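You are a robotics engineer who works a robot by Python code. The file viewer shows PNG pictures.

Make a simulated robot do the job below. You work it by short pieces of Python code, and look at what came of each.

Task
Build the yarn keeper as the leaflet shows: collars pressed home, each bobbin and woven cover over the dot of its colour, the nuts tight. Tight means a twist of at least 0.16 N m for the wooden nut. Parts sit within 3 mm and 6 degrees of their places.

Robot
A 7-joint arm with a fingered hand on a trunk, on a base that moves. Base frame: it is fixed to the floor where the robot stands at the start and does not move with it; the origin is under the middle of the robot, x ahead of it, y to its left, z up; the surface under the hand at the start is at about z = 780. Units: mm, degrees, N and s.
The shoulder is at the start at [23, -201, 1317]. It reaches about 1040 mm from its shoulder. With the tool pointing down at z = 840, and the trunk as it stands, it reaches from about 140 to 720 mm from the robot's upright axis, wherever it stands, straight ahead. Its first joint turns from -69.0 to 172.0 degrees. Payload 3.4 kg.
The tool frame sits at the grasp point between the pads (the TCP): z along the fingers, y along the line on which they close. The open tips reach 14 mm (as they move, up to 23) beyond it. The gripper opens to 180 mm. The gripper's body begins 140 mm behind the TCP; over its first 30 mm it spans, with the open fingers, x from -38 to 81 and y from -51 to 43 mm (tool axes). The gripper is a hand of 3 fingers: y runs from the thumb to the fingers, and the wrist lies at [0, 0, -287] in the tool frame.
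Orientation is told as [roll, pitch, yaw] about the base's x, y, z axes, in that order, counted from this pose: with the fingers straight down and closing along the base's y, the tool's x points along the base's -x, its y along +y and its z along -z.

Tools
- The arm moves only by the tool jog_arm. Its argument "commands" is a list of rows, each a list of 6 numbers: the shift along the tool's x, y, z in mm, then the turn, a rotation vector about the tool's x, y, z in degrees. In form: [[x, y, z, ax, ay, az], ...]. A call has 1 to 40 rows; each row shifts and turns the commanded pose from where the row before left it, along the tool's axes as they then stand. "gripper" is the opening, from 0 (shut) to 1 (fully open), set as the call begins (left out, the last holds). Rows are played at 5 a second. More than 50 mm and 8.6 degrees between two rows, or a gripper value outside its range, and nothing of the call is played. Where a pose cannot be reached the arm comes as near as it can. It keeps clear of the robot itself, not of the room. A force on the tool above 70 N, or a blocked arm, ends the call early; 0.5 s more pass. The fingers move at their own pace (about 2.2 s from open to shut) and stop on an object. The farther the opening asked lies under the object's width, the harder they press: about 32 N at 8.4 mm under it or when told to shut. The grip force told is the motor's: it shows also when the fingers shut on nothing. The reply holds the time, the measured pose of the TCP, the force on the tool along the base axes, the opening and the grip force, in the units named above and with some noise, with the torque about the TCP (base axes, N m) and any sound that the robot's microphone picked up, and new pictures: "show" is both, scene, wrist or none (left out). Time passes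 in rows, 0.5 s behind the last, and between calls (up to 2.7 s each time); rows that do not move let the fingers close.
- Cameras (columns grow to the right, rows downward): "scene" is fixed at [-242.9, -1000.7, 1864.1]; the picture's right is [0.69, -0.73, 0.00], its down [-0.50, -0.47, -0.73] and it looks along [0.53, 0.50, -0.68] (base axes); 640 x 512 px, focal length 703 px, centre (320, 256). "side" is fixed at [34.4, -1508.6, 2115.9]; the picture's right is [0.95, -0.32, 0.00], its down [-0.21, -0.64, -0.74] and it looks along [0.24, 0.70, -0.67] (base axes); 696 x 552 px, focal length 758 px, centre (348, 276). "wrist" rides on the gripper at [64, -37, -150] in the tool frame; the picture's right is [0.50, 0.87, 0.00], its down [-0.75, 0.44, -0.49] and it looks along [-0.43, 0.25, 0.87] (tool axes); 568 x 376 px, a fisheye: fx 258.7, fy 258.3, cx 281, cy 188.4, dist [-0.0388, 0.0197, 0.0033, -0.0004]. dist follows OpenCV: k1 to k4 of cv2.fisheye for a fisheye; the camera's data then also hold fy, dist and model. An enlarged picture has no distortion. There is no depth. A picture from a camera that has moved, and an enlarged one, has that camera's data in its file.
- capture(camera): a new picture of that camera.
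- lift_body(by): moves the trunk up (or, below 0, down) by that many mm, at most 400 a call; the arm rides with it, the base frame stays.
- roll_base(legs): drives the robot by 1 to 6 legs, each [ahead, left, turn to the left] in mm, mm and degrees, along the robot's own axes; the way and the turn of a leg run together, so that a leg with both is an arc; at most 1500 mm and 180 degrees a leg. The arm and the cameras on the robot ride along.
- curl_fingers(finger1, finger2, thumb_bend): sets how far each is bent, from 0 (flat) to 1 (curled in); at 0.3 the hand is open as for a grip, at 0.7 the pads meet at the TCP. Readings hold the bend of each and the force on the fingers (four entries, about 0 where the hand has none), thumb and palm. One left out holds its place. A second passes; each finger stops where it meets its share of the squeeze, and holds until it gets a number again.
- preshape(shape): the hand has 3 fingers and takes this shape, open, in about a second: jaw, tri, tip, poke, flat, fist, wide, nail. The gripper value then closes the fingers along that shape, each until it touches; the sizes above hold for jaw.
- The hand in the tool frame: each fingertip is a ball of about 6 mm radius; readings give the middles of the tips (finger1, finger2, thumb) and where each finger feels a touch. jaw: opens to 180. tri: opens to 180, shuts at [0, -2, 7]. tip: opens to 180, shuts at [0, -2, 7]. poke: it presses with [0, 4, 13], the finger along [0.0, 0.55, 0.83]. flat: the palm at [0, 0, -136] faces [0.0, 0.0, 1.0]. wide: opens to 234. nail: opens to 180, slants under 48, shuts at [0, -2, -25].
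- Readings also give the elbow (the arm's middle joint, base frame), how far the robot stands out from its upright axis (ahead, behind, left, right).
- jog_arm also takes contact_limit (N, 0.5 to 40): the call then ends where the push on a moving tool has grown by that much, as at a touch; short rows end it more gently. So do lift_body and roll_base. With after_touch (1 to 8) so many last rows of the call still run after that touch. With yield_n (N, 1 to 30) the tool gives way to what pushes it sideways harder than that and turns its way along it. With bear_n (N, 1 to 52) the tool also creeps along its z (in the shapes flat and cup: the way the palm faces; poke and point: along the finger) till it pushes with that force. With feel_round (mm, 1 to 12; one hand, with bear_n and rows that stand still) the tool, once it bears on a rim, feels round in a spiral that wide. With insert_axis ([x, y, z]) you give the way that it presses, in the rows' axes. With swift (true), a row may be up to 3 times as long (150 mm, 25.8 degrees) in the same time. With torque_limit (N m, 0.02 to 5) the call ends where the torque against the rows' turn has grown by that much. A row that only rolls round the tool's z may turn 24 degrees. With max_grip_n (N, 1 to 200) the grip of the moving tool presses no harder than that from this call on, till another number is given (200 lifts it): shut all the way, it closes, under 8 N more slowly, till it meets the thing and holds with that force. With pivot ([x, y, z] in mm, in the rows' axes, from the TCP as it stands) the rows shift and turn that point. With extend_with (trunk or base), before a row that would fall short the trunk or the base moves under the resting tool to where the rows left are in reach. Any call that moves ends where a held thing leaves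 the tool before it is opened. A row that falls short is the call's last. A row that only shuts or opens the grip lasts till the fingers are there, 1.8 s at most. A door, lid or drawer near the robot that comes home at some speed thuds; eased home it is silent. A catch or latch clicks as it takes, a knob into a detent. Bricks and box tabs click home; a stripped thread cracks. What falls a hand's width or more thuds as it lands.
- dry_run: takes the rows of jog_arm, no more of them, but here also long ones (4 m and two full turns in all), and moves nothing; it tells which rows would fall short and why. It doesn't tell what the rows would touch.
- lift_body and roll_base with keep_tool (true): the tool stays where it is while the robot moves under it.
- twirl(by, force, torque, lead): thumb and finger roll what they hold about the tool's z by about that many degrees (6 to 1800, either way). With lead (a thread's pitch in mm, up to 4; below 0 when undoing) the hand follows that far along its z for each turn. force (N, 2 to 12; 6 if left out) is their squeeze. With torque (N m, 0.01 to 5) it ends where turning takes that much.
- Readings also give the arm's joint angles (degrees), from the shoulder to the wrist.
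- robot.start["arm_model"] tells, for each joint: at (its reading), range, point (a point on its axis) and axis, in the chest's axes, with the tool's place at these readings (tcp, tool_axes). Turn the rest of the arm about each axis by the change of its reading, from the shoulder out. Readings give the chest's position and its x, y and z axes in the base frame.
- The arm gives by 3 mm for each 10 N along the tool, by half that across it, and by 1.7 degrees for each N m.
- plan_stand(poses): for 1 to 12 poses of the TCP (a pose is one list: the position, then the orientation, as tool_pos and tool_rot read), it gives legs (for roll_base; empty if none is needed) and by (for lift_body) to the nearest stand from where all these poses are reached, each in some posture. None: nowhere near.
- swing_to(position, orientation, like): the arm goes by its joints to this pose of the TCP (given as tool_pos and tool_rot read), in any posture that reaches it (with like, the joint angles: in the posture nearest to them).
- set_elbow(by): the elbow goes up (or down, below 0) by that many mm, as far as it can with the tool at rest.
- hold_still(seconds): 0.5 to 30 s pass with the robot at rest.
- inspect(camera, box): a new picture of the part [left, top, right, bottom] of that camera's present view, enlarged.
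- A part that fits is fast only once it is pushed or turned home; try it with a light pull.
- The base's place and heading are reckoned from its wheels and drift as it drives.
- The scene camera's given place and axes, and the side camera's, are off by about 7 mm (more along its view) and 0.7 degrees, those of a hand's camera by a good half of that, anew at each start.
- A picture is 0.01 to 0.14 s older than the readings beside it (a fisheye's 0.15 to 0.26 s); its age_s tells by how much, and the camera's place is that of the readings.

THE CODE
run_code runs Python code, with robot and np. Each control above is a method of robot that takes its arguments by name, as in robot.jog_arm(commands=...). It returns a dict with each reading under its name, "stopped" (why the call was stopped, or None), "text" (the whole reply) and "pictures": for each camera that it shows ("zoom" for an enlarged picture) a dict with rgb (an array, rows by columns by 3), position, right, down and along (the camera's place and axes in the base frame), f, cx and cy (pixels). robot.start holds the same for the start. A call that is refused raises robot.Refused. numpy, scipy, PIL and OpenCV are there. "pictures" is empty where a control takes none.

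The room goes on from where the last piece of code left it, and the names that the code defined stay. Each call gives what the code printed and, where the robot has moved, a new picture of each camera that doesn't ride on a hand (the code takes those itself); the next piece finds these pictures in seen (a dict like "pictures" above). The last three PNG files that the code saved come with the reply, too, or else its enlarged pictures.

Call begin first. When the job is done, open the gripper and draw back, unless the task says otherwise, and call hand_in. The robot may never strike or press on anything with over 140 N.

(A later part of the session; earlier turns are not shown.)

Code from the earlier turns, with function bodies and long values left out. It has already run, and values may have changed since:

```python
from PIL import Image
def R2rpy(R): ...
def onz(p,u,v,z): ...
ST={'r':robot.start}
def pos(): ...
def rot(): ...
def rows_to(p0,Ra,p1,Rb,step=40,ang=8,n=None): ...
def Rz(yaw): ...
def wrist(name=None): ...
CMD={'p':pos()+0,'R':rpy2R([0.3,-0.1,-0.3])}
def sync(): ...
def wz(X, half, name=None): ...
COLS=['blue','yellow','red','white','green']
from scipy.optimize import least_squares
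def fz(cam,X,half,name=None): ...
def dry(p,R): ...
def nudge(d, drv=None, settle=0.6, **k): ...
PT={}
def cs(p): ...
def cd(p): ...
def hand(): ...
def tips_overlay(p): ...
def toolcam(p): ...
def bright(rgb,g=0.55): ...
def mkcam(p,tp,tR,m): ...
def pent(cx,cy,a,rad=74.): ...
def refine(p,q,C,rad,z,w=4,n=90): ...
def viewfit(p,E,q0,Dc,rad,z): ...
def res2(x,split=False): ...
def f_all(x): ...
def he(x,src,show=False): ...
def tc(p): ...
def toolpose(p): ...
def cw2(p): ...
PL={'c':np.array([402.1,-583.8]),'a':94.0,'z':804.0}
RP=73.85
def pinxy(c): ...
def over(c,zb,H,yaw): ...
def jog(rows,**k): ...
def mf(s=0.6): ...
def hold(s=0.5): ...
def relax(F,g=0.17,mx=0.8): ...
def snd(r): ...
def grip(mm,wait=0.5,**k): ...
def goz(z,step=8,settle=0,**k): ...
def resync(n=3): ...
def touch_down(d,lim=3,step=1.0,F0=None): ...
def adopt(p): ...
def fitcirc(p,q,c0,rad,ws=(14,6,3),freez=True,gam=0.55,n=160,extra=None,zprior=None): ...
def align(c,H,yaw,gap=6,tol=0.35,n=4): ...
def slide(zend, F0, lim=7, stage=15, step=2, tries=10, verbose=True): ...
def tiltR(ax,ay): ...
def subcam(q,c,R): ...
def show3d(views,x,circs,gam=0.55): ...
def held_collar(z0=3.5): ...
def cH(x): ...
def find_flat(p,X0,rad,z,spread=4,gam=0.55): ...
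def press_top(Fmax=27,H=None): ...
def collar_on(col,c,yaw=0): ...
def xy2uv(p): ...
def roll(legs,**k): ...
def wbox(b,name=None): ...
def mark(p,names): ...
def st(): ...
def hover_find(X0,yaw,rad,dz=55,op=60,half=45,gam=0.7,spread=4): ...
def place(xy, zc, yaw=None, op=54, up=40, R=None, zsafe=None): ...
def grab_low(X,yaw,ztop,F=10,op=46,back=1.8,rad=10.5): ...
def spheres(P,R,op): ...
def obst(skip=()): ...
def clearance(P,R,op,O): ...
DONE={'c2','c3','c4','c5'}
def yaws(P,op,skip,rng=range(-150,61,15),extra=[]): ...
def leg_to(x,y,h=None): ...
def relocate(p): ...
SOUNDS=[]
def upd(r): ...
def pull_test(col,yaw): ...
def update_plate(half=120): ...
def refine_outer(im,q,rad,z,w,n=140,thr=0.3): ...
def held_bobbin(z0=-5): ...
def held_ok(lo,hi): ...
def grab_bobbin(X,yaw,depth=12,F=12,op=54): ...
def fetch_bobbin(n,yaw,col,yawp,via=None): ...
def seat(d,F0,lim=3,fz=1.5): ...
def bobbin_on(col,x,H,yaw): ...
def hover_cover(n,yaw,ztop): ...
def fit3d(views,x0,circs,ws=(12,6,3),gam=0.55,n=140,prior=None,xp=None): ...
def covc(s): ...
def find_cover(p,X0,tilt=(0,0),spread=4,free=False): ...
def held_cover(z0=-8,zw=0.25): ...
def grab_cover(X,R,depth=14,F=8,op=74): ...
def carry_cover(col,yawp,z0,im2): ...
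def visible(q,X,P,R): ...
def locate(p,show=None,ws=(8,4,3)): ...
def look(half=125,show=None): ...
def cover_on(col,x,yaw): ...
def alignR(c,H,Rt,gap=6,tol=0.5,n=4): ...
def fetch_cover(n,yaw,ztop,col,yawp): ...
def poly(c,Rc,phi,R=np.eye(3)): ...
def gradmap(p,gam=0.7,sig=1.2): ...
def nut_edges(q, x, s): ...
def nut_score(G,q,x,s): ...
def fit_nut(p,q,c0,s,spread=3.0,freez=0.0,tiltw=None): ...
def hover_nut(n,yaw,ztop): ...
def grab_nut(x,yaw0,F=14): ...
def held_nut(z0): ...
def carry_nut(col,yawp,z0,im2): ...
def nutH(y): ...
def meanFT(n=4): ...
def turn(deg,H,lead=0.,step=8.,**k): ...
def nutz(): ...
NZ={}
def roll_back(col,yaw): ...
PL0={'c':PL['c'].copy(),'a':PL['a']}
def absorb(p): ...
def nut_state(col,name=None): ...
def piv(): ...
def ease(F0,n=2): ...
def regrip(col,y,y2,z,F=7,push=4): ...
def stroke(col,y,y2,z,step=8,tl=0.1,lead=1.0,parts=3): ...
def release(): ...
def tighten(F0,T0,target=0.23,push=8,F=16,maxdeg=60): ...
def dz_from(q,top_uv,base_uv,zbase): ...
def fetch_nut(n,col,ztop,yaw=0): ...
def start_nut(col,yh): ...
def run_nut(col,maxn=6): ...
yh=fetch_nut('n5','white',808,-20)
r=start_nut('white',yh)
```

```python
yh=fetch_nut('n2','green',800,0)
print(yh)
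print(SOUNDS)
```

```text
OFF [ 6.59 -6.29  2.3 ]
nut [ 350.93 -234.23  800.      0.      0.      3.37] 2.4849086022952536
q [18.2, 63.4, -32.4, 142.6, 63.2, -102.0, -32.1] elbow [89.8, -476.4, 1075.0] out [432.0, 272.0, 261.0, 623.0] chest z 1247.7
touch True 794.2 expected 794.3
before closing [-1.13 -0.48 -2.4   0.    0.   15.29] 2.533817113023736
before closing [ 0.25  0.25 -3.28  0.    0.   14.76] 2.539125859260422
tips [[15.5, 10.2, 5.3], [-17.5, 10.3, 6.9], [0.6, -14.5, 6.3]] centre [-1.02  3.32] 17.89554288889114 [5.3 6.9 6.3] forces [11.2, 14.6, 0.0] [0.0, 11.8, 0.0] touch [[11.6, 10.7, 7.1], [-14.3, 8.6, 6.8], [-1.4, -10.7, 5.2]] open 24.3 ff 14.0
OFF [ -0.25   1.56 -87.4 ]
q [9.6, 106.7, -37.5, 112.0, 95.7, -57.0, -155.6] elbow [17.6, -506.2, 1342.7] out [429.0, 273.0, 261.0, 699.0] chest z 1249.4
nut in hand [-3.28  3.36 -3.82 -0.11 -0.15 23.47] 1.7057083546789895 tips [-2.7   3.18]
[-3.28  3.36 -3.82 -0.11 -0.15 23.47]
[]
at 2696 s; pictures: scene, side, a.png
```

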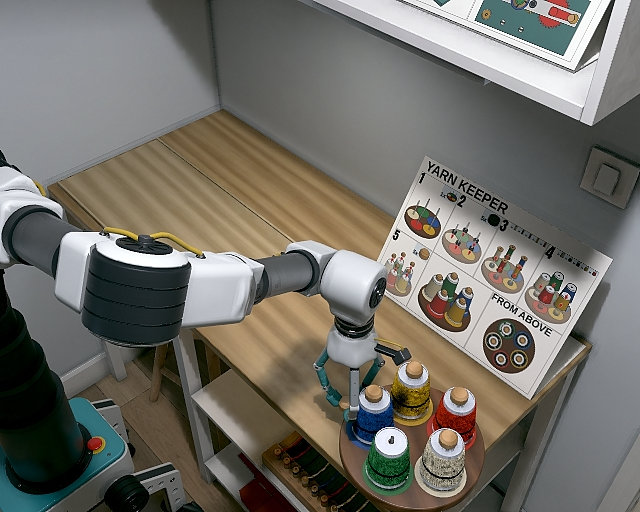

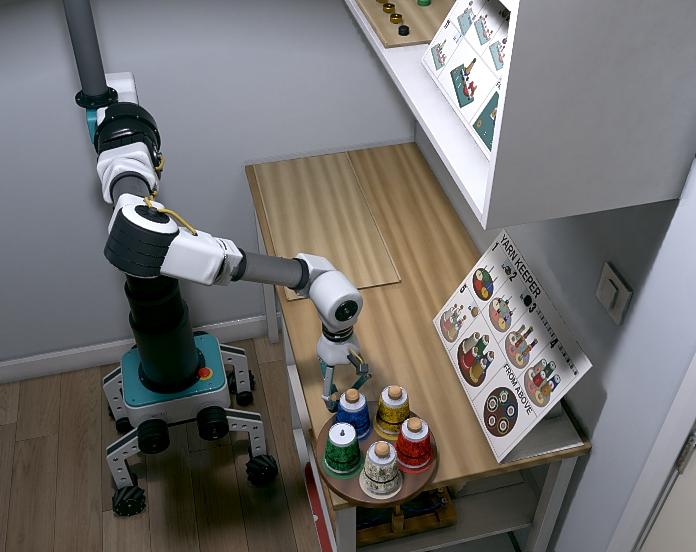

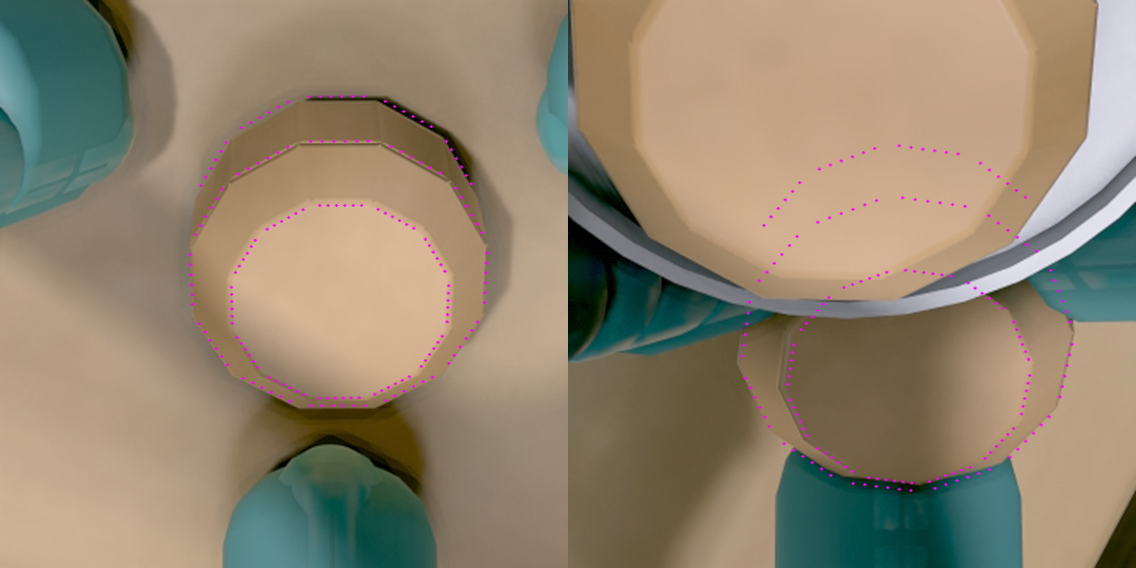

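```python
print(pos(), CMD['p']); print(rot()); st(); hand()
print(ST['r']['text'])
fz('scene',np.r_[400,-680,800],110,'a.png')
fz('side',np.r_[400,-680,800],110,'b.png')
wrist('c.png')
```

```text
[ 333.5 -558.8  862.6] [ 333.27 -558.36  861.66]
[[-0.24 -0.97  0.  ]
 [-0.97  0.24  0.  ]
 [-0.   -0.   -1.  ]]
q [9.6, 106.7, -37.5, 112.0, 95.7, -57.0, -155.6] elbow [17.6, -506.2, 1342.7] out [429.0, 273.0, 261.0, 699.0] chest z 1249.4
tips [[10.5, 8.5, 5.8], [-14.9, 10.5, 6.0], [-0.6, -10.9, 6.8]] centre [-2.7   3.18] 14.231383154626272 [5.8 6.  6.8] forces [10.4, 13.0, 0.0] [0.0, 16.0, 0.1] touch [[11.1, 8.3, 5.7], [-15.4, 8.5, 5.5], [1.4, -14.8, 4.9]] open 20.8 ff 14.0
clock: 2695.7
tool_pos: [333.5, -558.8, 862.6]
tool_rot: [-0.1, -0.1, 76.2]
ft_force: [0.9, 4.7, 0.3]
mean force: [1.2, 4.37, 0.22]
wrist_torque: [-0.02, 0.0, 0.11]
opening: 20.8
finger_force: 14.0
shape: jaw
bend: [0.67, 0.65, 0.67]
finger forces: [10.4, 13.0, 0.0, 0.0, 16.0, 0.1]
fingertips: [[10.5, 8.5, 5.8], [-14.9, 10.5, 6.0], [-0.6, -10.9, 6.8]]
touch: [[11.1, 8.3, 5.7], [-15.4, 8.5, 5.5], [1.4, -14.8, 4.9]]
joint angles: [9.6, 106.7, -37.5, 112.0, 95.7, -57.0, -155.6]
elbow: [17.6, -506.2, 1342.7]
trunk travel left (down, up): [-355.0, 188.0]
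robot x, y, heading: [3.1, 63.9, -3.3]
stands out: [429.0, 273.0, 261.0, 699.0]
chest position: [17.7, 59.1, 1249.4]
chest axes: [[0.998, -0.0526, -0.0347], [0.0528, 0.9986, 0.0053], [0.0344, -0.0071, 0.9994]]
at 2696 s; pictures: a.png, b.png, c.png
```

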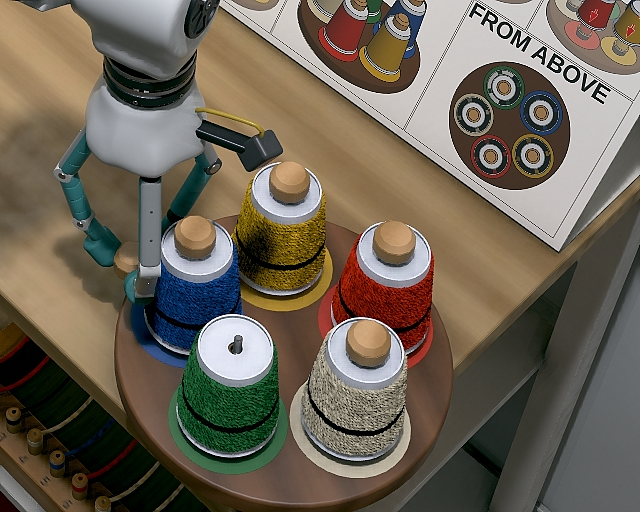

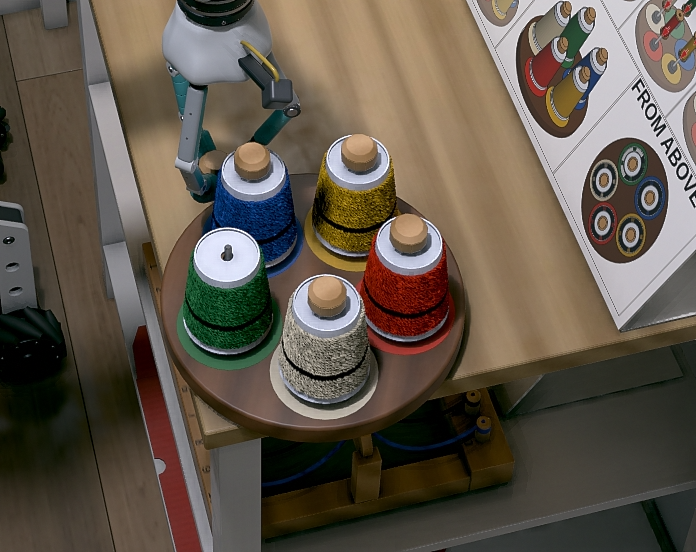

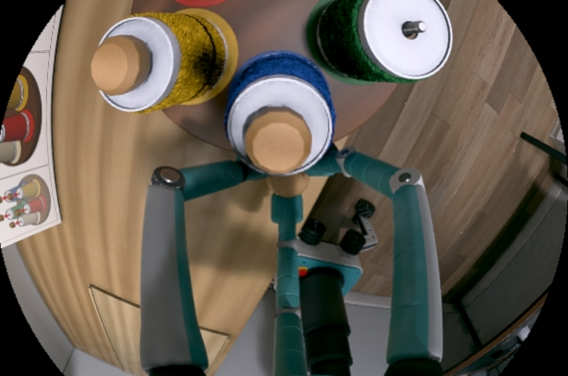

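```python
print(PL)
for i in range(4):
    nudge([0,3,0],settle=0.5); print(pos(), mf(0.5))
nudge([0,10,0],settle=0.5); nudge([0,15,0],settle=0.5); print(pos(),CMD['p'],mf(0.5)); hand(); st()
wrist('c.png')
fz('scene',np.r_[400,-680,800],110,'a.png')
fz('side',np.r_[400,-680,800],110,'b.png')
```

```text
{'c': array([ 404.77, -580.6 ]), 'a': 92.09615500159877, 'z': 804.0}
[ 331.8 -556.   861.8] [-0.22  0.26  0.01]
[ 332.7 -552.1  861.3] [-0.01 -0.24 -0.15]
[ 332.6 -547.3  862.7] [-0.04  0.    0.27]
[ 334.  -545.4  861.7] [0.04 0.03 0.24]
[ 333.7 -520.5  861.8] [ 333.27 -521.36  861.66] [-0.27 -0.21  0.16]
tips [[10.9, 8.0, 6.4], [-13.5, 10.2, 5.3], [0.0, -11.9, 6.2]] centre [-1.93  2.09] 14.12598122103529 [6.4 5.3 6.2] forces [11.5, 15.4, 0.0] [0.0, 10.0, 0.0] touch [[10.6, 8.9, 5.9], [-14.0, 9.8, 6.1], [0.1, -10.7, 5.7]] open 20.0 ff 14.0
q [9.5, 107.2, -36.9, 118.2, 92.3, -57.0, -148.1] elbow [17.4, -512.1, 1348.7] out [427.0, 273.0, 261.0, 661.0] chest z 1249.5
at 2706 s; pictures: scene, side, c.png, a.png, b.png
```

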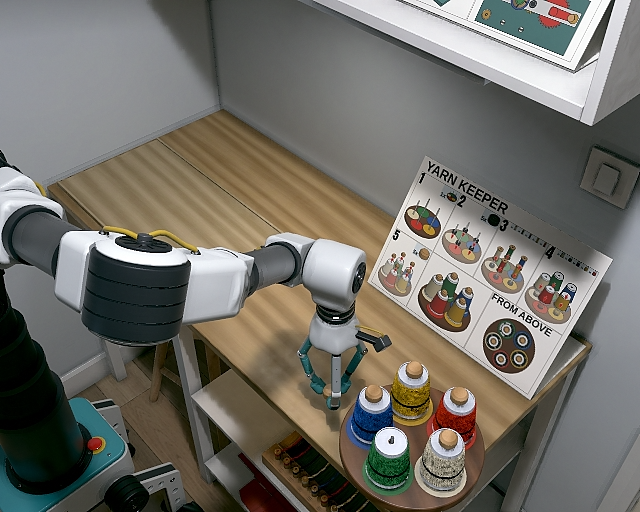

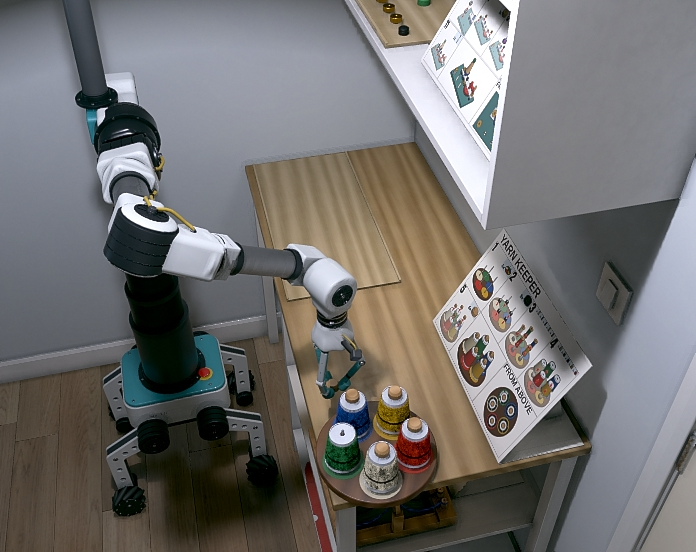

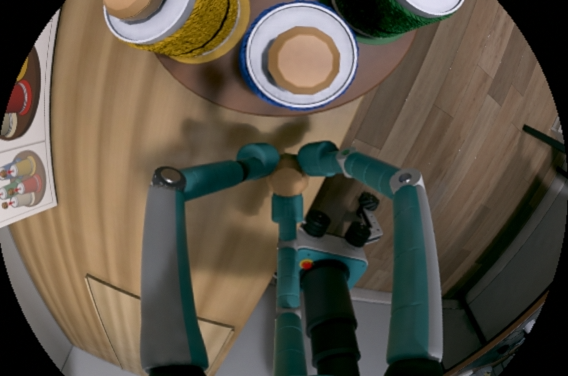

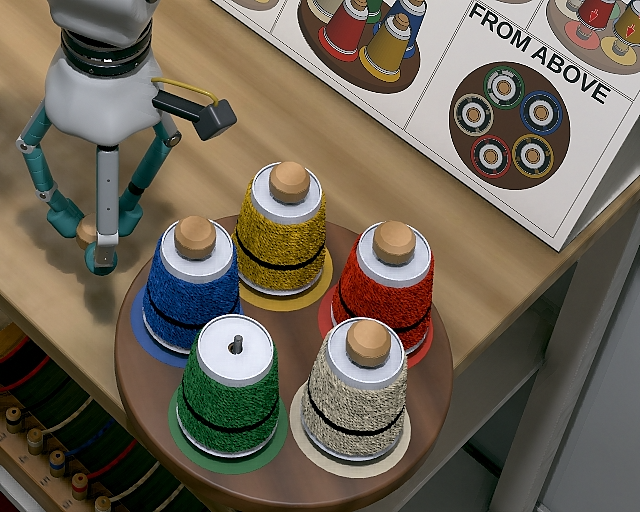

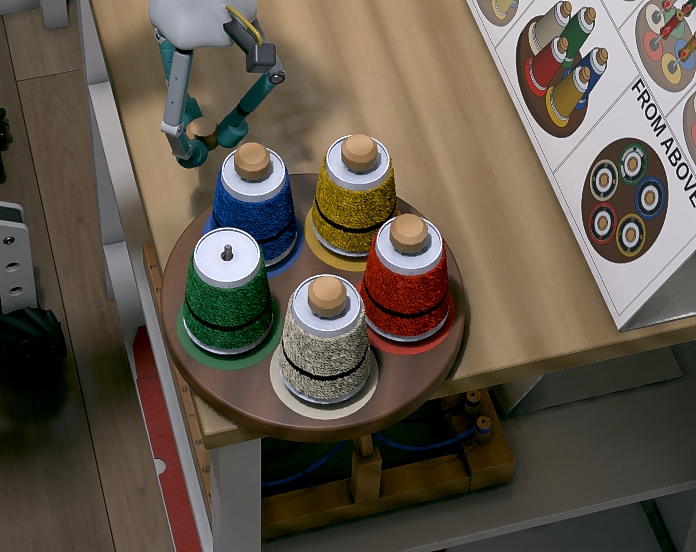

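```python
class Short(Exception): pass
def move(p,yaw=None,R=None,step=30,ang=8,settle=0.6,**k):
    p=np.array(p,float)
    if R is None: R=Rz(yaw) if yaw is not None else CMD['R']
    rows=rows_to(CMD['p'],CMD['R'],p,R,step,ang)
    for i in range(0,len(rows),40):
        r=jog(rows[i:i+40],**k)
        if r['stopped']: print('STOP',r['stopped']); return r
        if np.linalg.norm(pos()-CMD['p'])>6:
            hold(1.0)
            if np.linalg.norm(pos()-CMD['p'])>6:
                print(r['text']); e=pos()-CMD['p']; sync(); raise Short('move fell short by %s'%e)
    if settle: hold(settle)
    return r
ps=fz('scene',np.r_[400,-680,800],110); pd=fz('side',np.r_[400,-680,800],110)
S=[(195,232),(290,177),(395,236),(369,339),(238,338)]; D=[(252,156),(359,147),(409,228),(328,291),(227,247)]
for i,c in enumerate(COLS):
    z=916.5 if i<4 else 908.4
    print(c, onz(ps,*S[i],z) if onz.__code__.co_argcount>=4 else onz(ps,S[i],z), onz(pd,*D[i],z) if onz.__code__.co_argcount>=4 else onz(pd,D[i],z), pinxy(c))
```

```text
blue [ 320.82 -591.43  916.5 ] [ 350.75 -590.61  916.5 ] [ 402.07 -506.8 ]
yellow [ 405.19 -610.39  916.5 ] [ 435.38 -609.23  916.5 ] [ 474.12 -555.22]
red [ 414.4  -695.92  916.5 ] [ 443.17 -696.24  916.5 ] [ 450.33 -638.72]
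white [ 333.78 -731.42  916.5 ] [ 363.44 -730.8   916.5 ] [ 363.58 -641.89]
green [ 279.13 -664.64  908.4 ] [ 305.88 -662.84  908.4 ] [ 333.75 -560.36]
at 2706 s; pictures: 3416_zoom.png, 3417_zoom.png
```

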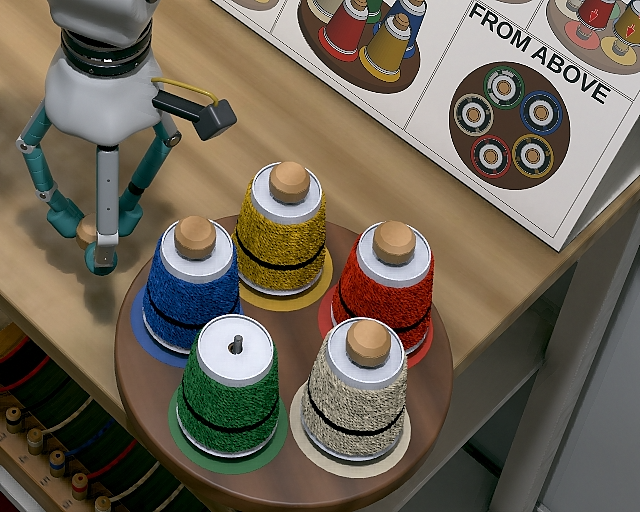

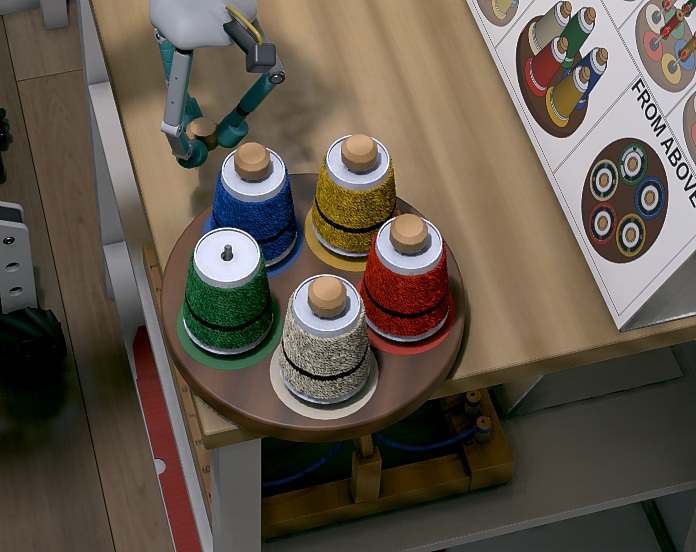

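```python
for i,c in enumerate(COLS):
    z=916.5 if i<4 else 908.4
    try: print(c, onz(cs(ps),*S[i],z), onz(cd(pd),*D[i],z))
    except Exception as e: print(e)
print(dry([400,-450,875],Rz(50)))
move([400,-450,875],yaw=50,step=15); st()
print(dry([480,-360,860],Rz(10)))
move([480,-360,860],yaw=10,step=15); st()
y,im=held_nut(-3.8); Image.fromarray(im).save('a.png')
```

```text
blue [ 343.54 -597.93  916.5 ] [ 345.64 -599.08  916.5 ]
yellow [ 427.84 -617.98  916.5 ] [ 429.8  -618.58  916.5 ]
red [ 435.84 -703.4   916.5 ] [ 437.14 -705.19  916.5 ]
white [ 354.48 -737.63  916.5 ] [ 357.57 -738.7   916.5 ]
green [ 300.77 -670.29  908.4 ] [ 300.51 -670.46  908.4 ]
every row is in reach
fingertips at the last pose, as now bent (base frame): [[387.0, -453.0, 869.0], [402.0, -433.0, 869.0], [410.0, -458.0, 870.0]]
q [10.9, 84.9, -18.9, 119.2, 80.4, -84.2, -111.8] elbow [41.2, -519.9, 1211.1] out [481.0, 273.0, 261.0, 665.0] chest z 1249.5
every row is in reach
fingertips at the last pose, as now bent (base frame): [[469.0, -355.0, 854.0], [493.0, -348.0, 854.0], [483.0, -372.0, 854.0]]
q [32.0, 60.0, -30.4, 114.0, 66.9, -103.2, -66.1] elbow [133.6, -469.4, 1082.7] out [553.0, 272.0, 261.0, 618.0] chest z 1249.1
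nut in hand [-2.6   2.19 -3.93 -2.15 -0.06 23.45] 2.196386446650287 tips [-1.71  1.97]
at 2711 s; pictures: scene, side, a.png
```

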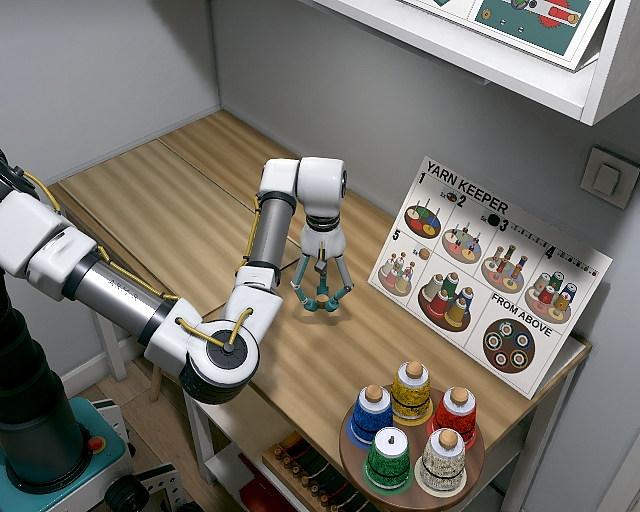

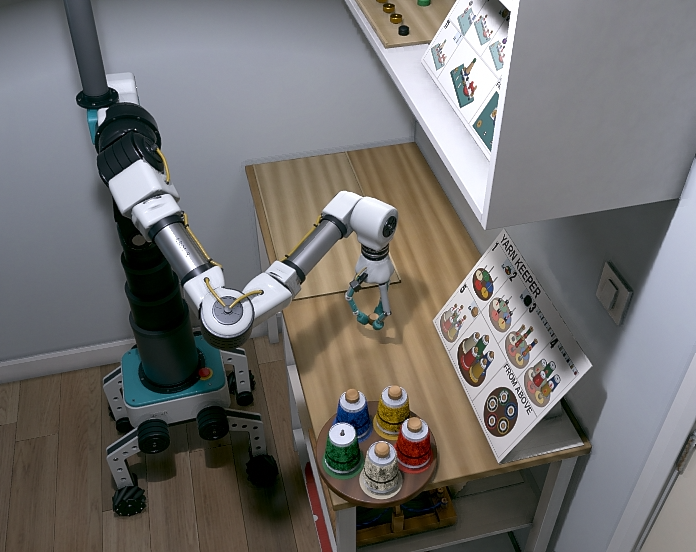

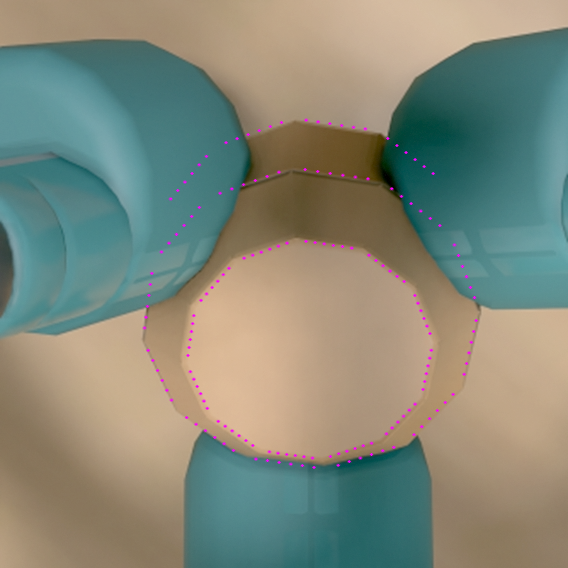

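```python
ok=place([480,-360],796.2,op=54,up=45)
hold(0.5)
X0=np.r_[(np.array([480,-360,0])+CMD['R']@[-2.6,2.2,0])[:2],800]
p=wz(X0,38); x,sc,im=fit_nut(p,cw2(p),X0,-1,spread=6); print('nut',x,sc); Image.fromarray(im).save('a.png')
PT['n2']=np.r_[x[:2],800]
print(SOUNDS)
# new plate estimate
P5=np.array([[344.6,-598.5],[428.8,-618.3],[436.5,-704.3],[356,-738.2],[300.6,-670.4]])
s=least_squares(lambda x:(pent(*x,RP)-P5).ravel(),[373,-666,112]); print(s.x,s.fun)
PL_OLD=dict(c=PL['c'].copy(),a=PL['a']); PL['c']=s.x[:2].copy(); PL['a']=float(s.x[2])
```

```text
placed True [ 480. -360.  798.] expected 796.2 [ 0.59 -0.19  1.74]
nut [ 483.49 -356.1   800.      0.      0.     15.4 ] 2.467099247888009
[]
[ 373.3  -665.94  112.5 ] [ 0.44  0.79  0.66  0.32 -0.23 -0.23  0.06  0.45 -0.92 -1.33]
at 2724 s; pictures: scene, side, a.png
```

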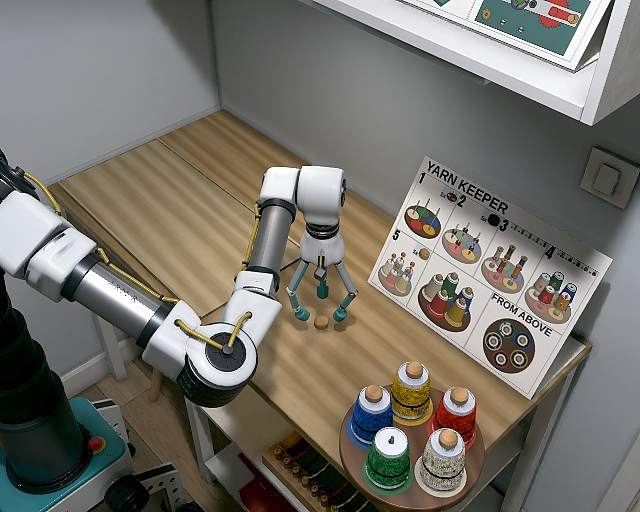

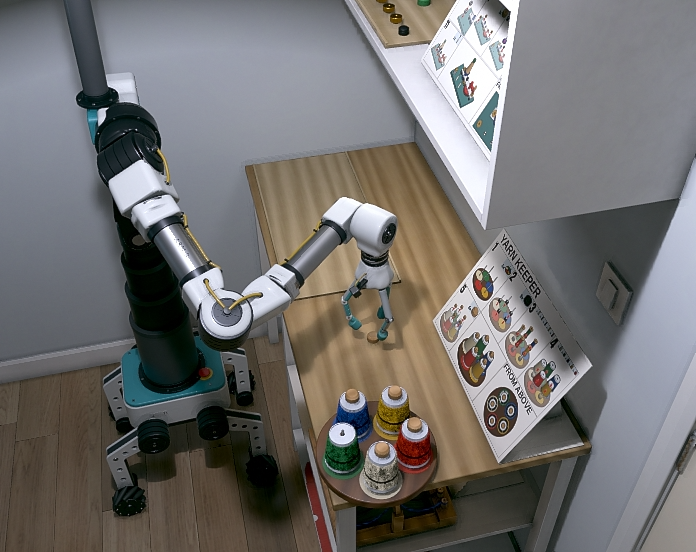

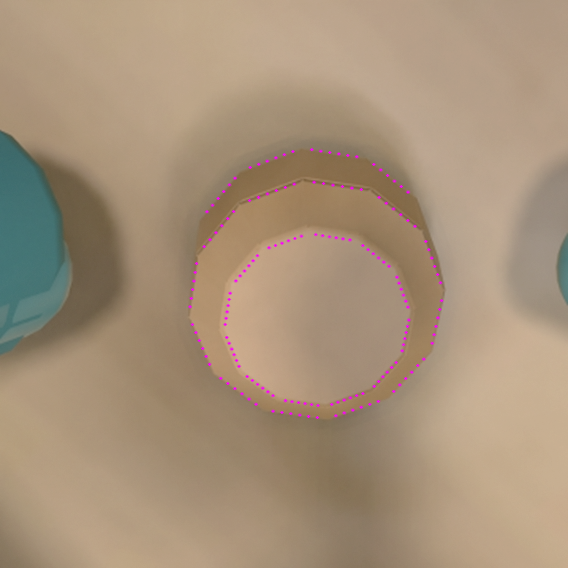

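```python
print(dry([480,-360,965],Rz(10)))
goz(965,15,0.5); print(pos())
print(dry([*pinxy('blue'),965],Rz(60)))
move([*pinxy('blue'),965],yaw=60,step=20,settle=1.0,gripper=42/180); resync(); st()
p=wz([*PL['c'],804],125); P,R,x,inl=locate(p,'a.png'); print(P,x,inl)
```

```text
every row is in reach
fingertips at the last pose, as now bent (base frame): [[449.0, -349.0, 957.0], [506.0, -338.0, 956.0], [486.0, -392.0, 957.0]]
[ 480.9 -360.4  962.7]
every row is in reach
fingertips at the last pose, as now bent (base frame): [[317.0, -614.0, 956.0], [345.0, -564.0, 955.0], [374.0, -614.0, 956.0]]
q [39.9, 102.3, -45.3, 105.5, 97.6, -80.7, -146.2] elbow [-15.6, -518.1, 1309.8] out [446.0, 274.0, 261.0, 746.0] chest z 1247.9
[ 341.76 -600.3   964.63] [-4.2  -2.88  0.52  0.01 -0.03 -0.41] 340
at 2731 s; pictures: scene, side, a.png
```

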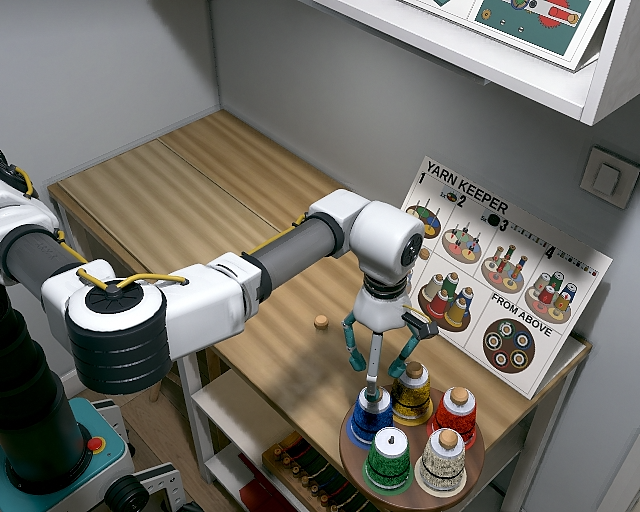

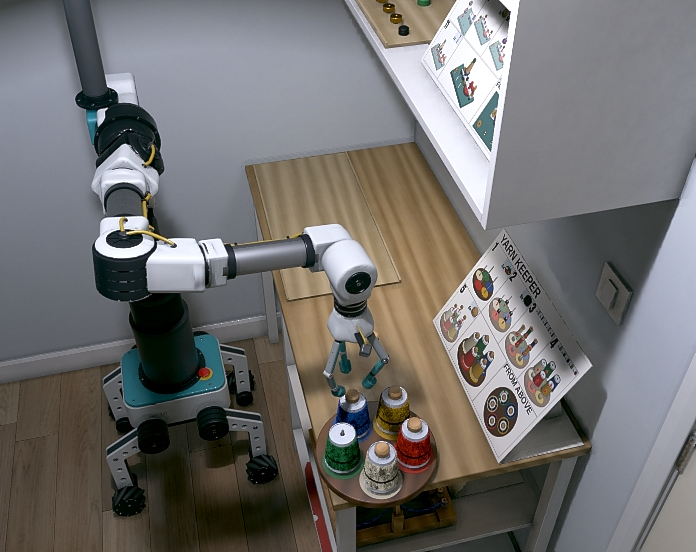

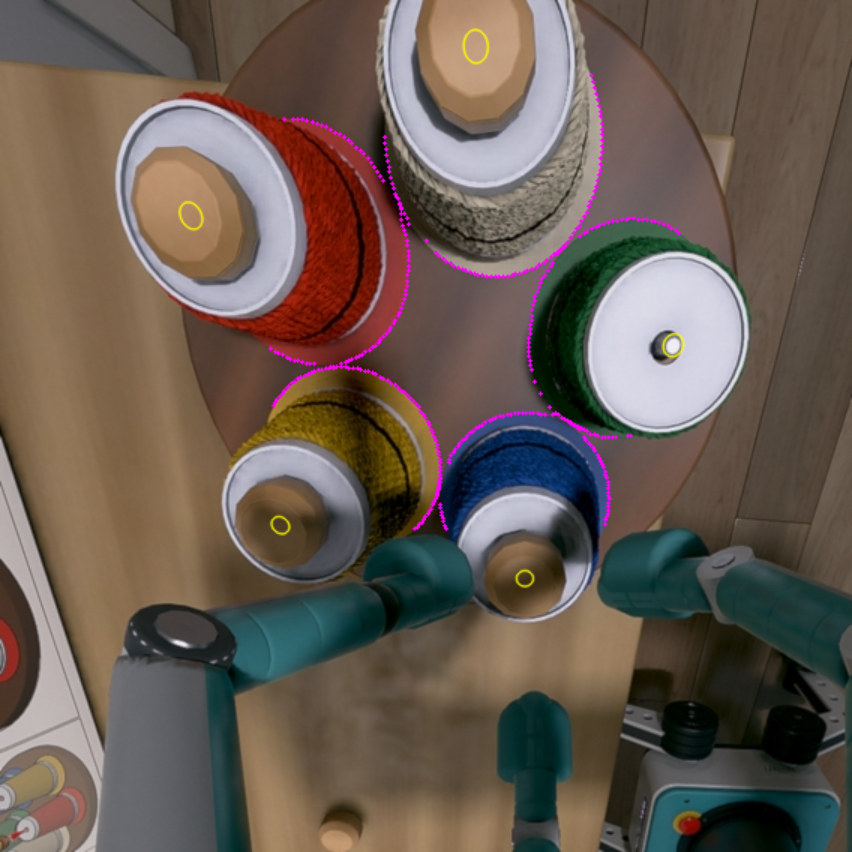

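```python
x,inl=absorb(p); print(PL,x,inl,PL0)
print(dry([*pinxy('blue'),945],Rz(-15)))
move([*pinxy('blue'),945],yaw=-15,step=10,settle=0.8); st()
absorb(wz([*PL['c'],804],125))
move([*pinxy('blue'),924],step=5,settle=0.8)
NZ['blue']=916.3
y,y2,z,im=nut_state('blue','a.png'); print(y,y2,z)
tgt=pent(*PL0['c'],PL0['a'],RP)[0]; print(pinxy('blue'),tgt)
print(dry([*tgt,914],Rz(-50)))
print(dry([*tgt,960],Rz(-50)))
```

```text
{'c': array([ 377.96, -662.84]), 'a': 112.90714829624152, 'z': 804.0} [-0.   -0.01  0.53  0.01 -0.03  0.  ] 343 {'c': array([ 404.44, -583.2 ]), 'a': 93.94628825535442}
every row is in reach
fingertips at the last pose, as now bent (base frame): [[329.0, -576.0, 935.0], [376.0, -588.0, 936.0], [342.0, -621.0, 935.0]]
q [39.9, 100.9, -48.1, 105.7, 95.2, -78.4, -70.6] elbow [-9.4, -519.1, 1302.1] out [450.0, 273.0, 261.0, 719.0] chest z 1251.1
 blue nut top z by size 919.11 by sight 916.45; phase on plate 7.2 score 2.65; plate moved [-26.48 -79.64] 19.0 181
[ 1.04 -2.34  5.26  0.    0.   15.3 ] [-0.02 -1.67  7.92] 916.4546794220362
[ 349.22 -594.81] [ 399.36 -509.52]
every row is in reach
fingertips at the last pose, as now bent (base frame): [[394.0, -484.0, 906.0], [426.0, -520.0, 906.0], [379.0, -528.0, 906.0]]
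every row is in reach
fingertips at the last pose, as now bent (base frame): [[394.0, -484.0, 952.0], [426.0, -520.0, 952.0], [379.0, -528.0, 952.0]]
at 2737 s; pictures: scene, side, a.png
```

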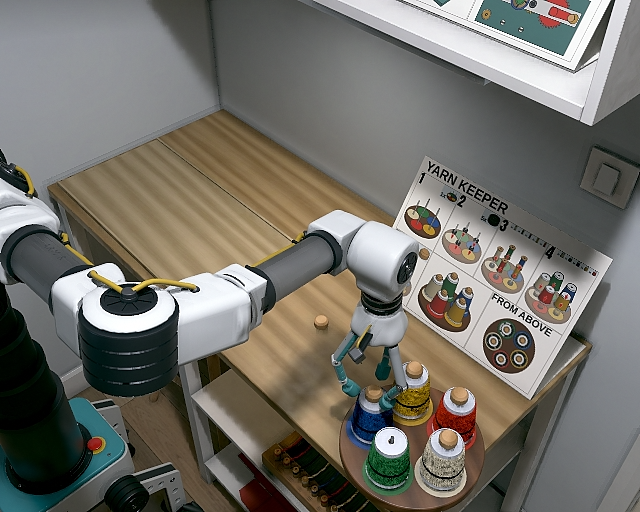

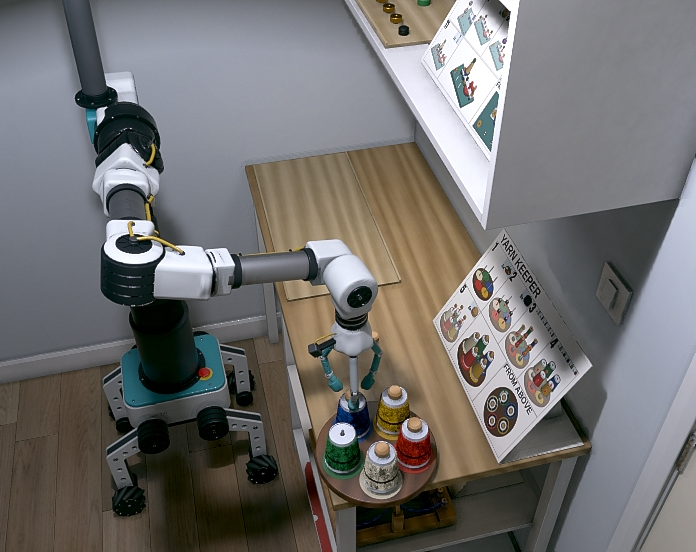

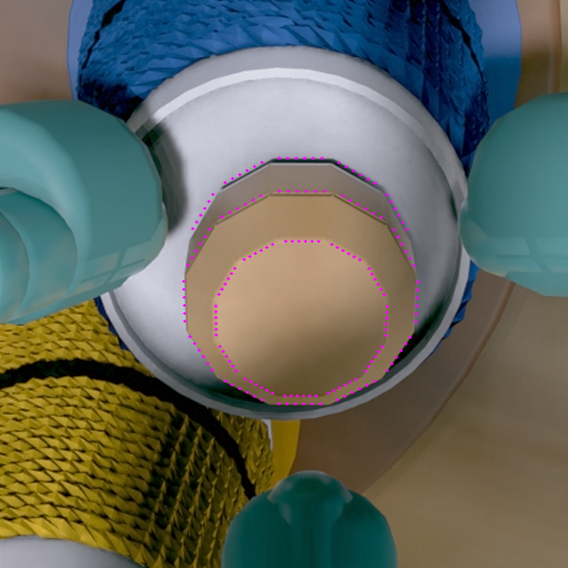

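```python
F0,T0,Fn=regrip('blue',y,y2,z,F=9,push=0); hand(); print(Fn, CMD['p'])
pstart=CMD['p'].copy(); yaw_s=R2rpy(CMD['R'])[2]
tgt=np.array([403.,-506.]); 
def drag(n,stepmm=6,dyaw=1.4):
    for i in range(n):
        d=tgt-CMD['p'][:2]; L=np.linalg.norm(d)
        if L<0.5: break
        s=min(stepmm,L); yaw=R2rpy(CMD['R'])[2]-dyaw*s/stepmm
        move(np.r_[CMD['p'][:2]+d/L*s,CMD['p'][2]],yaw=yaw,step=1.5,settle=0)
        F,T=meanFT(2); F=F-F0; T=T-T0
        print(np.round(CMD['p'],1),'yaw',round(yaw,1),'F',F,'T',np.round(T,3),ST['r']['finger forces'])
        if np.linalg.norm(F)>9 or abs(T[2])>0.17: print('too much'); return False
        if abs(F[2])>1.5: nudge([0,0,np.clip(0.25*F[2],-0.8,0.8)],settle=0)
    return True
drag(5)
p=wz([*PL['c'],804],125,'a.png')
fz('scene',np.r_[400,-640,800],110,'b.png')
```

```text
tips [[15.7, 8.2, 6.5], [-17.1, 8.5, 7.7], [-0.1, -18.4, 6.6]] centre [-0.78 -0.01] 18.406700212313496 [6.5 7.7 6.6] forces [6.6, 6.0, 0.0] [0.0, 7.1, 0.0] touch [[12.1, 6.9, 7.0], [-12.9, 8.0, 6.9], [-1.0, -13.7, 7.0]] open 23.6 ff 6.7
[-1.04  0.22  0.14] [ 347.7  -595.13  913.85]
[ 350.9 -590.   913.9] yaw -16.3 F [-1.84 -3.5   0.25] T [-0.04  0.07 -0.03] [7.5, 8.2, 0.0, 0.0, 11.8, 0.0]
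[ 354.  -584.9  913.9] yaw -17.7 F [-2.8  -2.88  0.61] T [-0.04  0.04 -0.05] [7.6, 8.5, 0.0, 0.0, 11.6, 0.1]
[ 357.2 -579.8  913.9] yaw -19.1 F [-1.41 -3.56  0.19] T [ 0.    0.04 -0.03] [6.6, 9.1, 0.0, 0.1, 11.3, 0.0]
[ 360.4 -574.7  913.9] yaw -20.5 F [-1.64 -3.25  0.19] T [-0.01  0.01 -0.05] [6.9, 9.0, 0.1, 0.1, 11.2, 0.1]
[ 363.5 -569.6  913.9] yaw -21.9 F [-2.28 -2.93  0.37] T [-0.01  0.01 -0.11] [7.1, 9.5, 0.0, 0.1, 11.7, 0.0]
at 2758 s; pictures: scene, side, a.png, b.png
```

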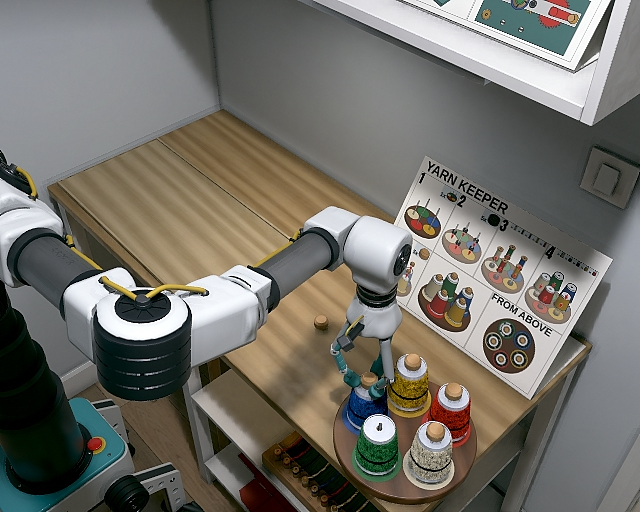

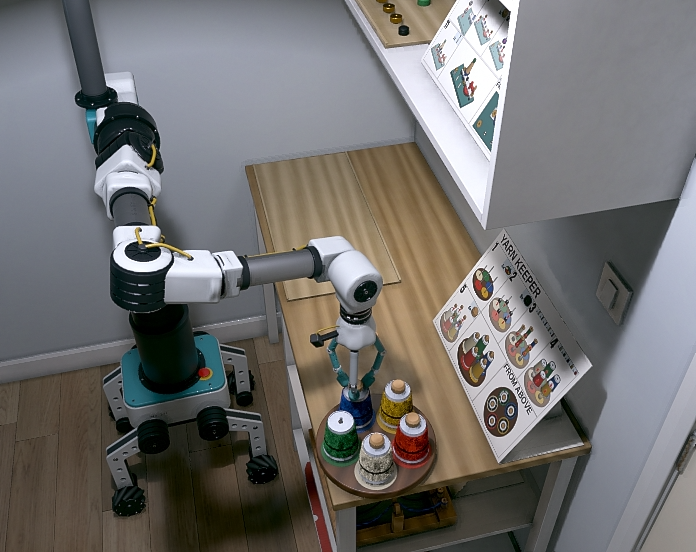

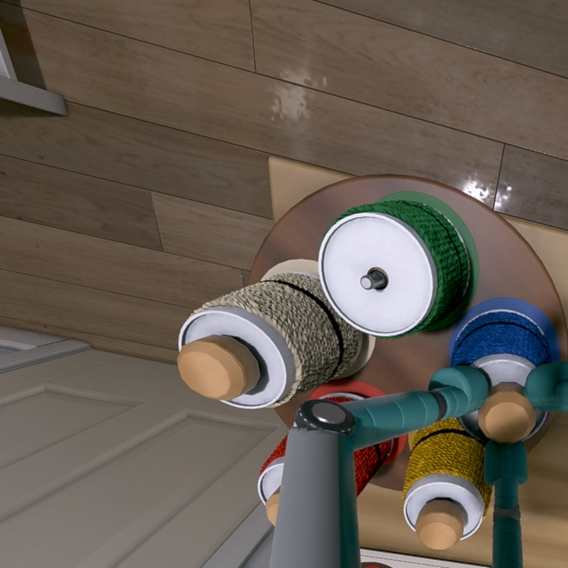

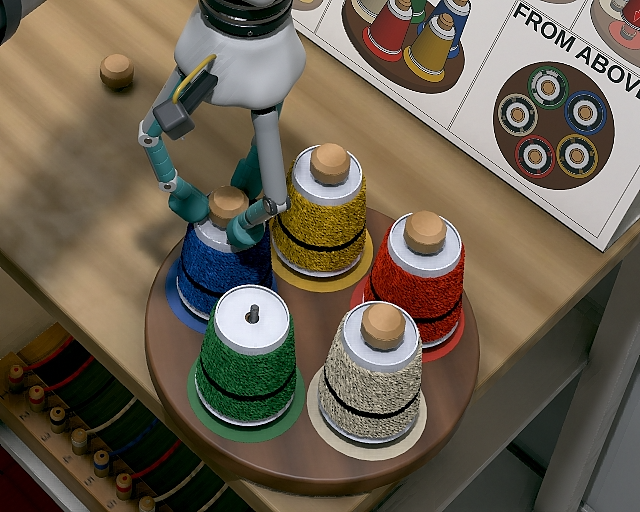

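```python
tgt=np.array([408.,-504.])
tz=-0.08
for i in range(16):
    d=tgt-CMD['p'][:2]; L=np.linalg.norm(d)
    if L<0.5: break
    s=min(6,L); dy=np.clip(1.4*s/6+12*(0.02-tz),0,3); yaw=R2rpy(CMD['R'])[2]-dy
    move(np.r_[CMD['p'][:2]+d/L*s,CMD['p'][2]],yaw=yaw,step=1.5,settle=0)
    F,T=meanFT(3); F=F-F0; T=T-T0; tz=T[2]
    print(np.round(CMD['p'],1),'yaw',round(yaw,1),'F',F,'T',np.round(T,3))
    if np.linalg.norm(F)>9 or abs(T[2])>0.17: print('too much'); break
    if abs(F[2])>1.5: nudge([0,0,np.clip(0.25*F[2],-0.8,0.8)],settle=0)
ease(F0,4); print(mf()-F0)
release(); nudge([0,0,8])
a_est=112.9+(R2rpy(CMD['R'])[2]-yaw_s); print(a_est,pos(),SOUNDS)
ps=fz('scene',np.r_[400,-600,820],110,'b.png'); pd=fz('side',np.r_[400,-600,820],110,'c.png')
```

```text
[ 366.9 -564.7  913.9] yaw -24.5 F [-1.73 -3.73  0.29] T [ 0.01  0.02 -0.07]
[ 370.2 -559.7  913.9] yaw -27.0 F [-1.75 -3.69  0.19] T [ 0.    0.03 -0.06]
[ 373.6 -554.7  913.9] yaw -29.4 F [-1.85 -3.71  0.41] T [-0.03  0.01 -0.01]
[ 377.  -549.8  913.9] yaw -31.2 F [-1.58 -3.49  0.27] T [-0.    0.04  0.03]
[ 380.3 -544.8  913.9] yaw -32.5 F [-3.24 -3.52  1.34] T [-0.03  0.01 -0.  ]
[ 383.7 -539.8  913.9] yaw -34.1 F [-2.5  -3.77  0.08] T [-0.01  0.01 -0.05]
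[ 387.1 -534.9  913.9] yaw -36.4 F [-2.46 -4.03  1.33] T [-0.01  0.02 -0.02]
[ 390.4 -529.9  913.9] yaw -38.3 F [-1.68 -2.98  0.45] T [-0.03  0.03 -0.04]
[ 393.8 -524.9  913.9] yaw -40.4 F [-0.45 -3.21  0.25] T [-0.02 -0.   -0.03]
[ 397.2 -520.   913.9] yaw -42.4 F [-2.1  -4.58  1.24] T [-0.04  0.01  0.02]
[ 400.5 -515.   913.9] yaw -43.8 F [-2.93 -3.85  1.18] T [-0.04  0.02 -0.01]
[ 403.9 -510.   913.9] yaw -45.6 F [-1.68 -4.24  0.05] T [-0.01  0.03 -0.  ]
[ 407.3 -505.1  913.9] yaw -47.3 F [-2.52 -4.42  1.04] T [-0.04  0.03 -0.  ]
[ 408.  -504.   913.9] yaw -47.8 F [-0.81 -3.97  0.16] T [0.01 0.01 0.01]
[-0.52 -0.9   0.69]
79.9190252348152 [ 405.9 -505.5  921.5] []
at 2803 s; pictures: scene, side, b.png, c.png
```

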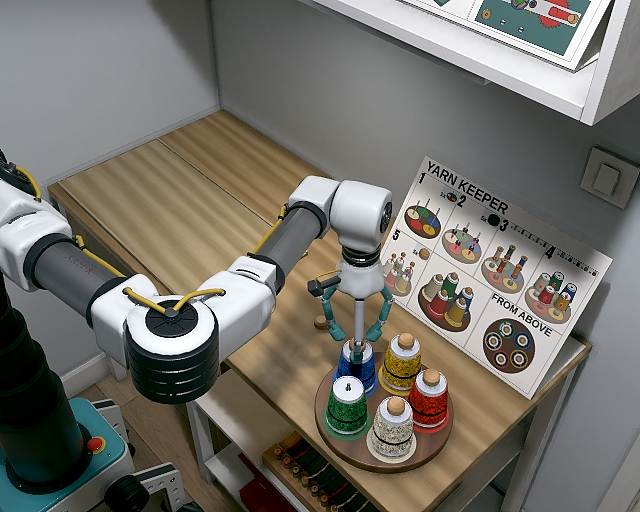

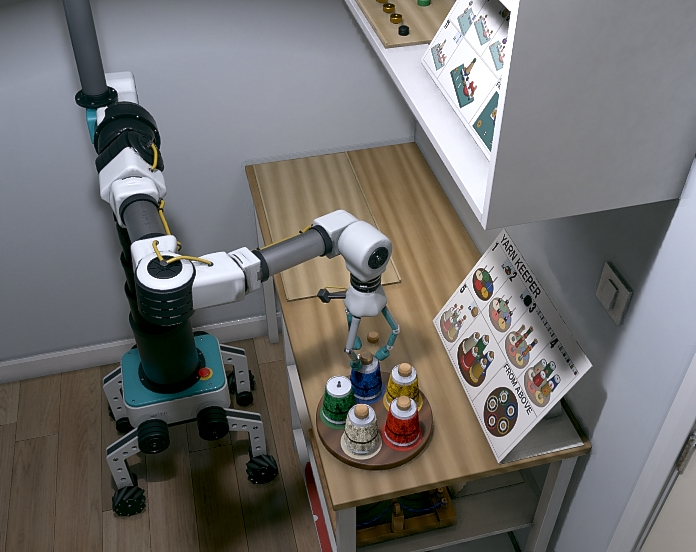

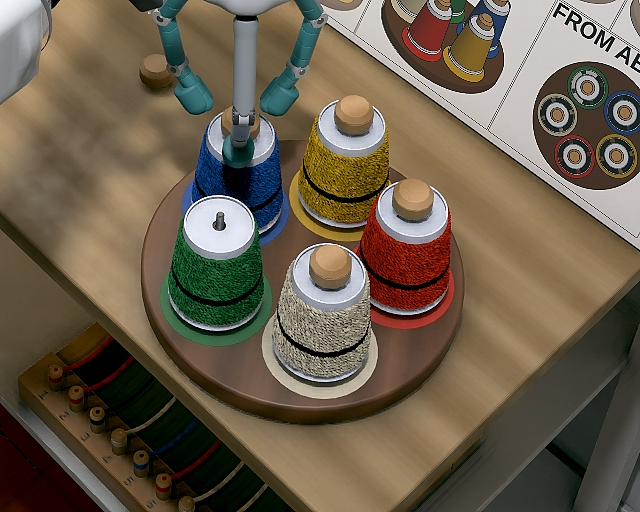

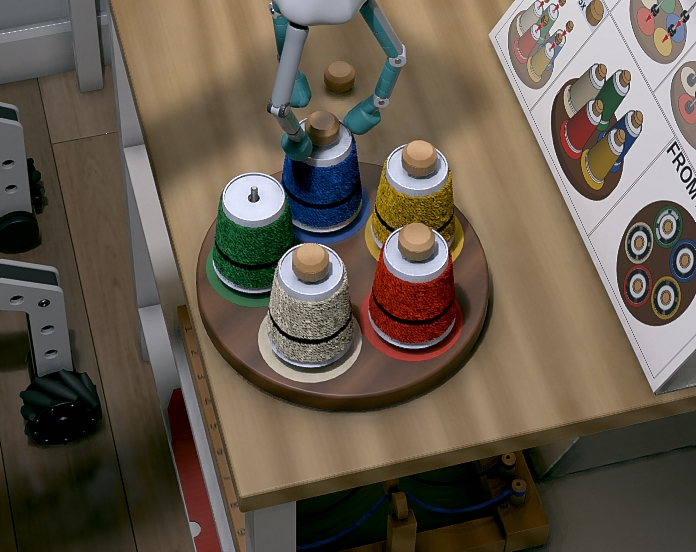

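```python
D=[(322,123),(419,153),(415,236),(311,258),(253,189)]
P5=np.array([onz(cd(pd),*D[i],916.5 if i<4 else 908.4)[:2] for i in range(5)])+[4.,3.5]
s=least_squares(lambda x:(pent(*x,RP)-P5).ravel(),[404,-580,85]); print(s.x,s.fun)
PL['c']=s.x[:2].copy(); PL['a']=float(s.x[2])
print(dry([*CMD['p'][:2],950],CMD['R'])); goz(950,8,0.5)
print(dry([*pinxy('blue'),950],Rz(70)))
move([*pinxy('blue'),950],yaw=70,settle=1.0); resync(); st()
p=wz([*PL['c'],804],125); P,R,x,inl=locate(p,'b.png'); print(P,x,inl)
absorb(p); print(PL)
move([*pinxy('blue'),924],step=5,settle=0.8)
y,y2,z,im=nut_state('blue','a.png')
```

```text
[ 403.07 -582.15   84.3 ] [-0.13  0.59  0.21  0.01  0.6  -0.75 -0.64  1.27 -0.02 -1.12]
every row is in reach
fingertips at the last pose, as now bent (base frame): [[402.0, -480.0, 943.0], [433.0, -516.0, 942.0], [387.0, -524.0, 943.0]]
every row is in reach
fingertips at the last pose, as now bent (base frame): [[390.0, -525.0, 943.0], [407.0, -482.0, 942.0], [436.0, -518.0, 942.0]]
q [40.4, 88.5, -39.1, 110.8, 88.4, -90.3, -141.1] elbow [44.4, -518.9, 1243.6] out [511.0, 273.0, 261.0, 661.0] chest z 1250.6
[ 411.24 -509.47  949.61] [ 0.75 -0.27  1.25  0.02 -0.01 -0.39] 333
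{'c': array([ 402.82, -581.94]), 'a': 84.69234300937185, 'z': 804.0}
 blue nut top z by size 917.01 by sight 917.28; phase on plate 7.0 score 2.50; plate moved [-1.62  1.26] -9.3 340
at 2812 s; pictures: scene, side, b.png, a.png
```

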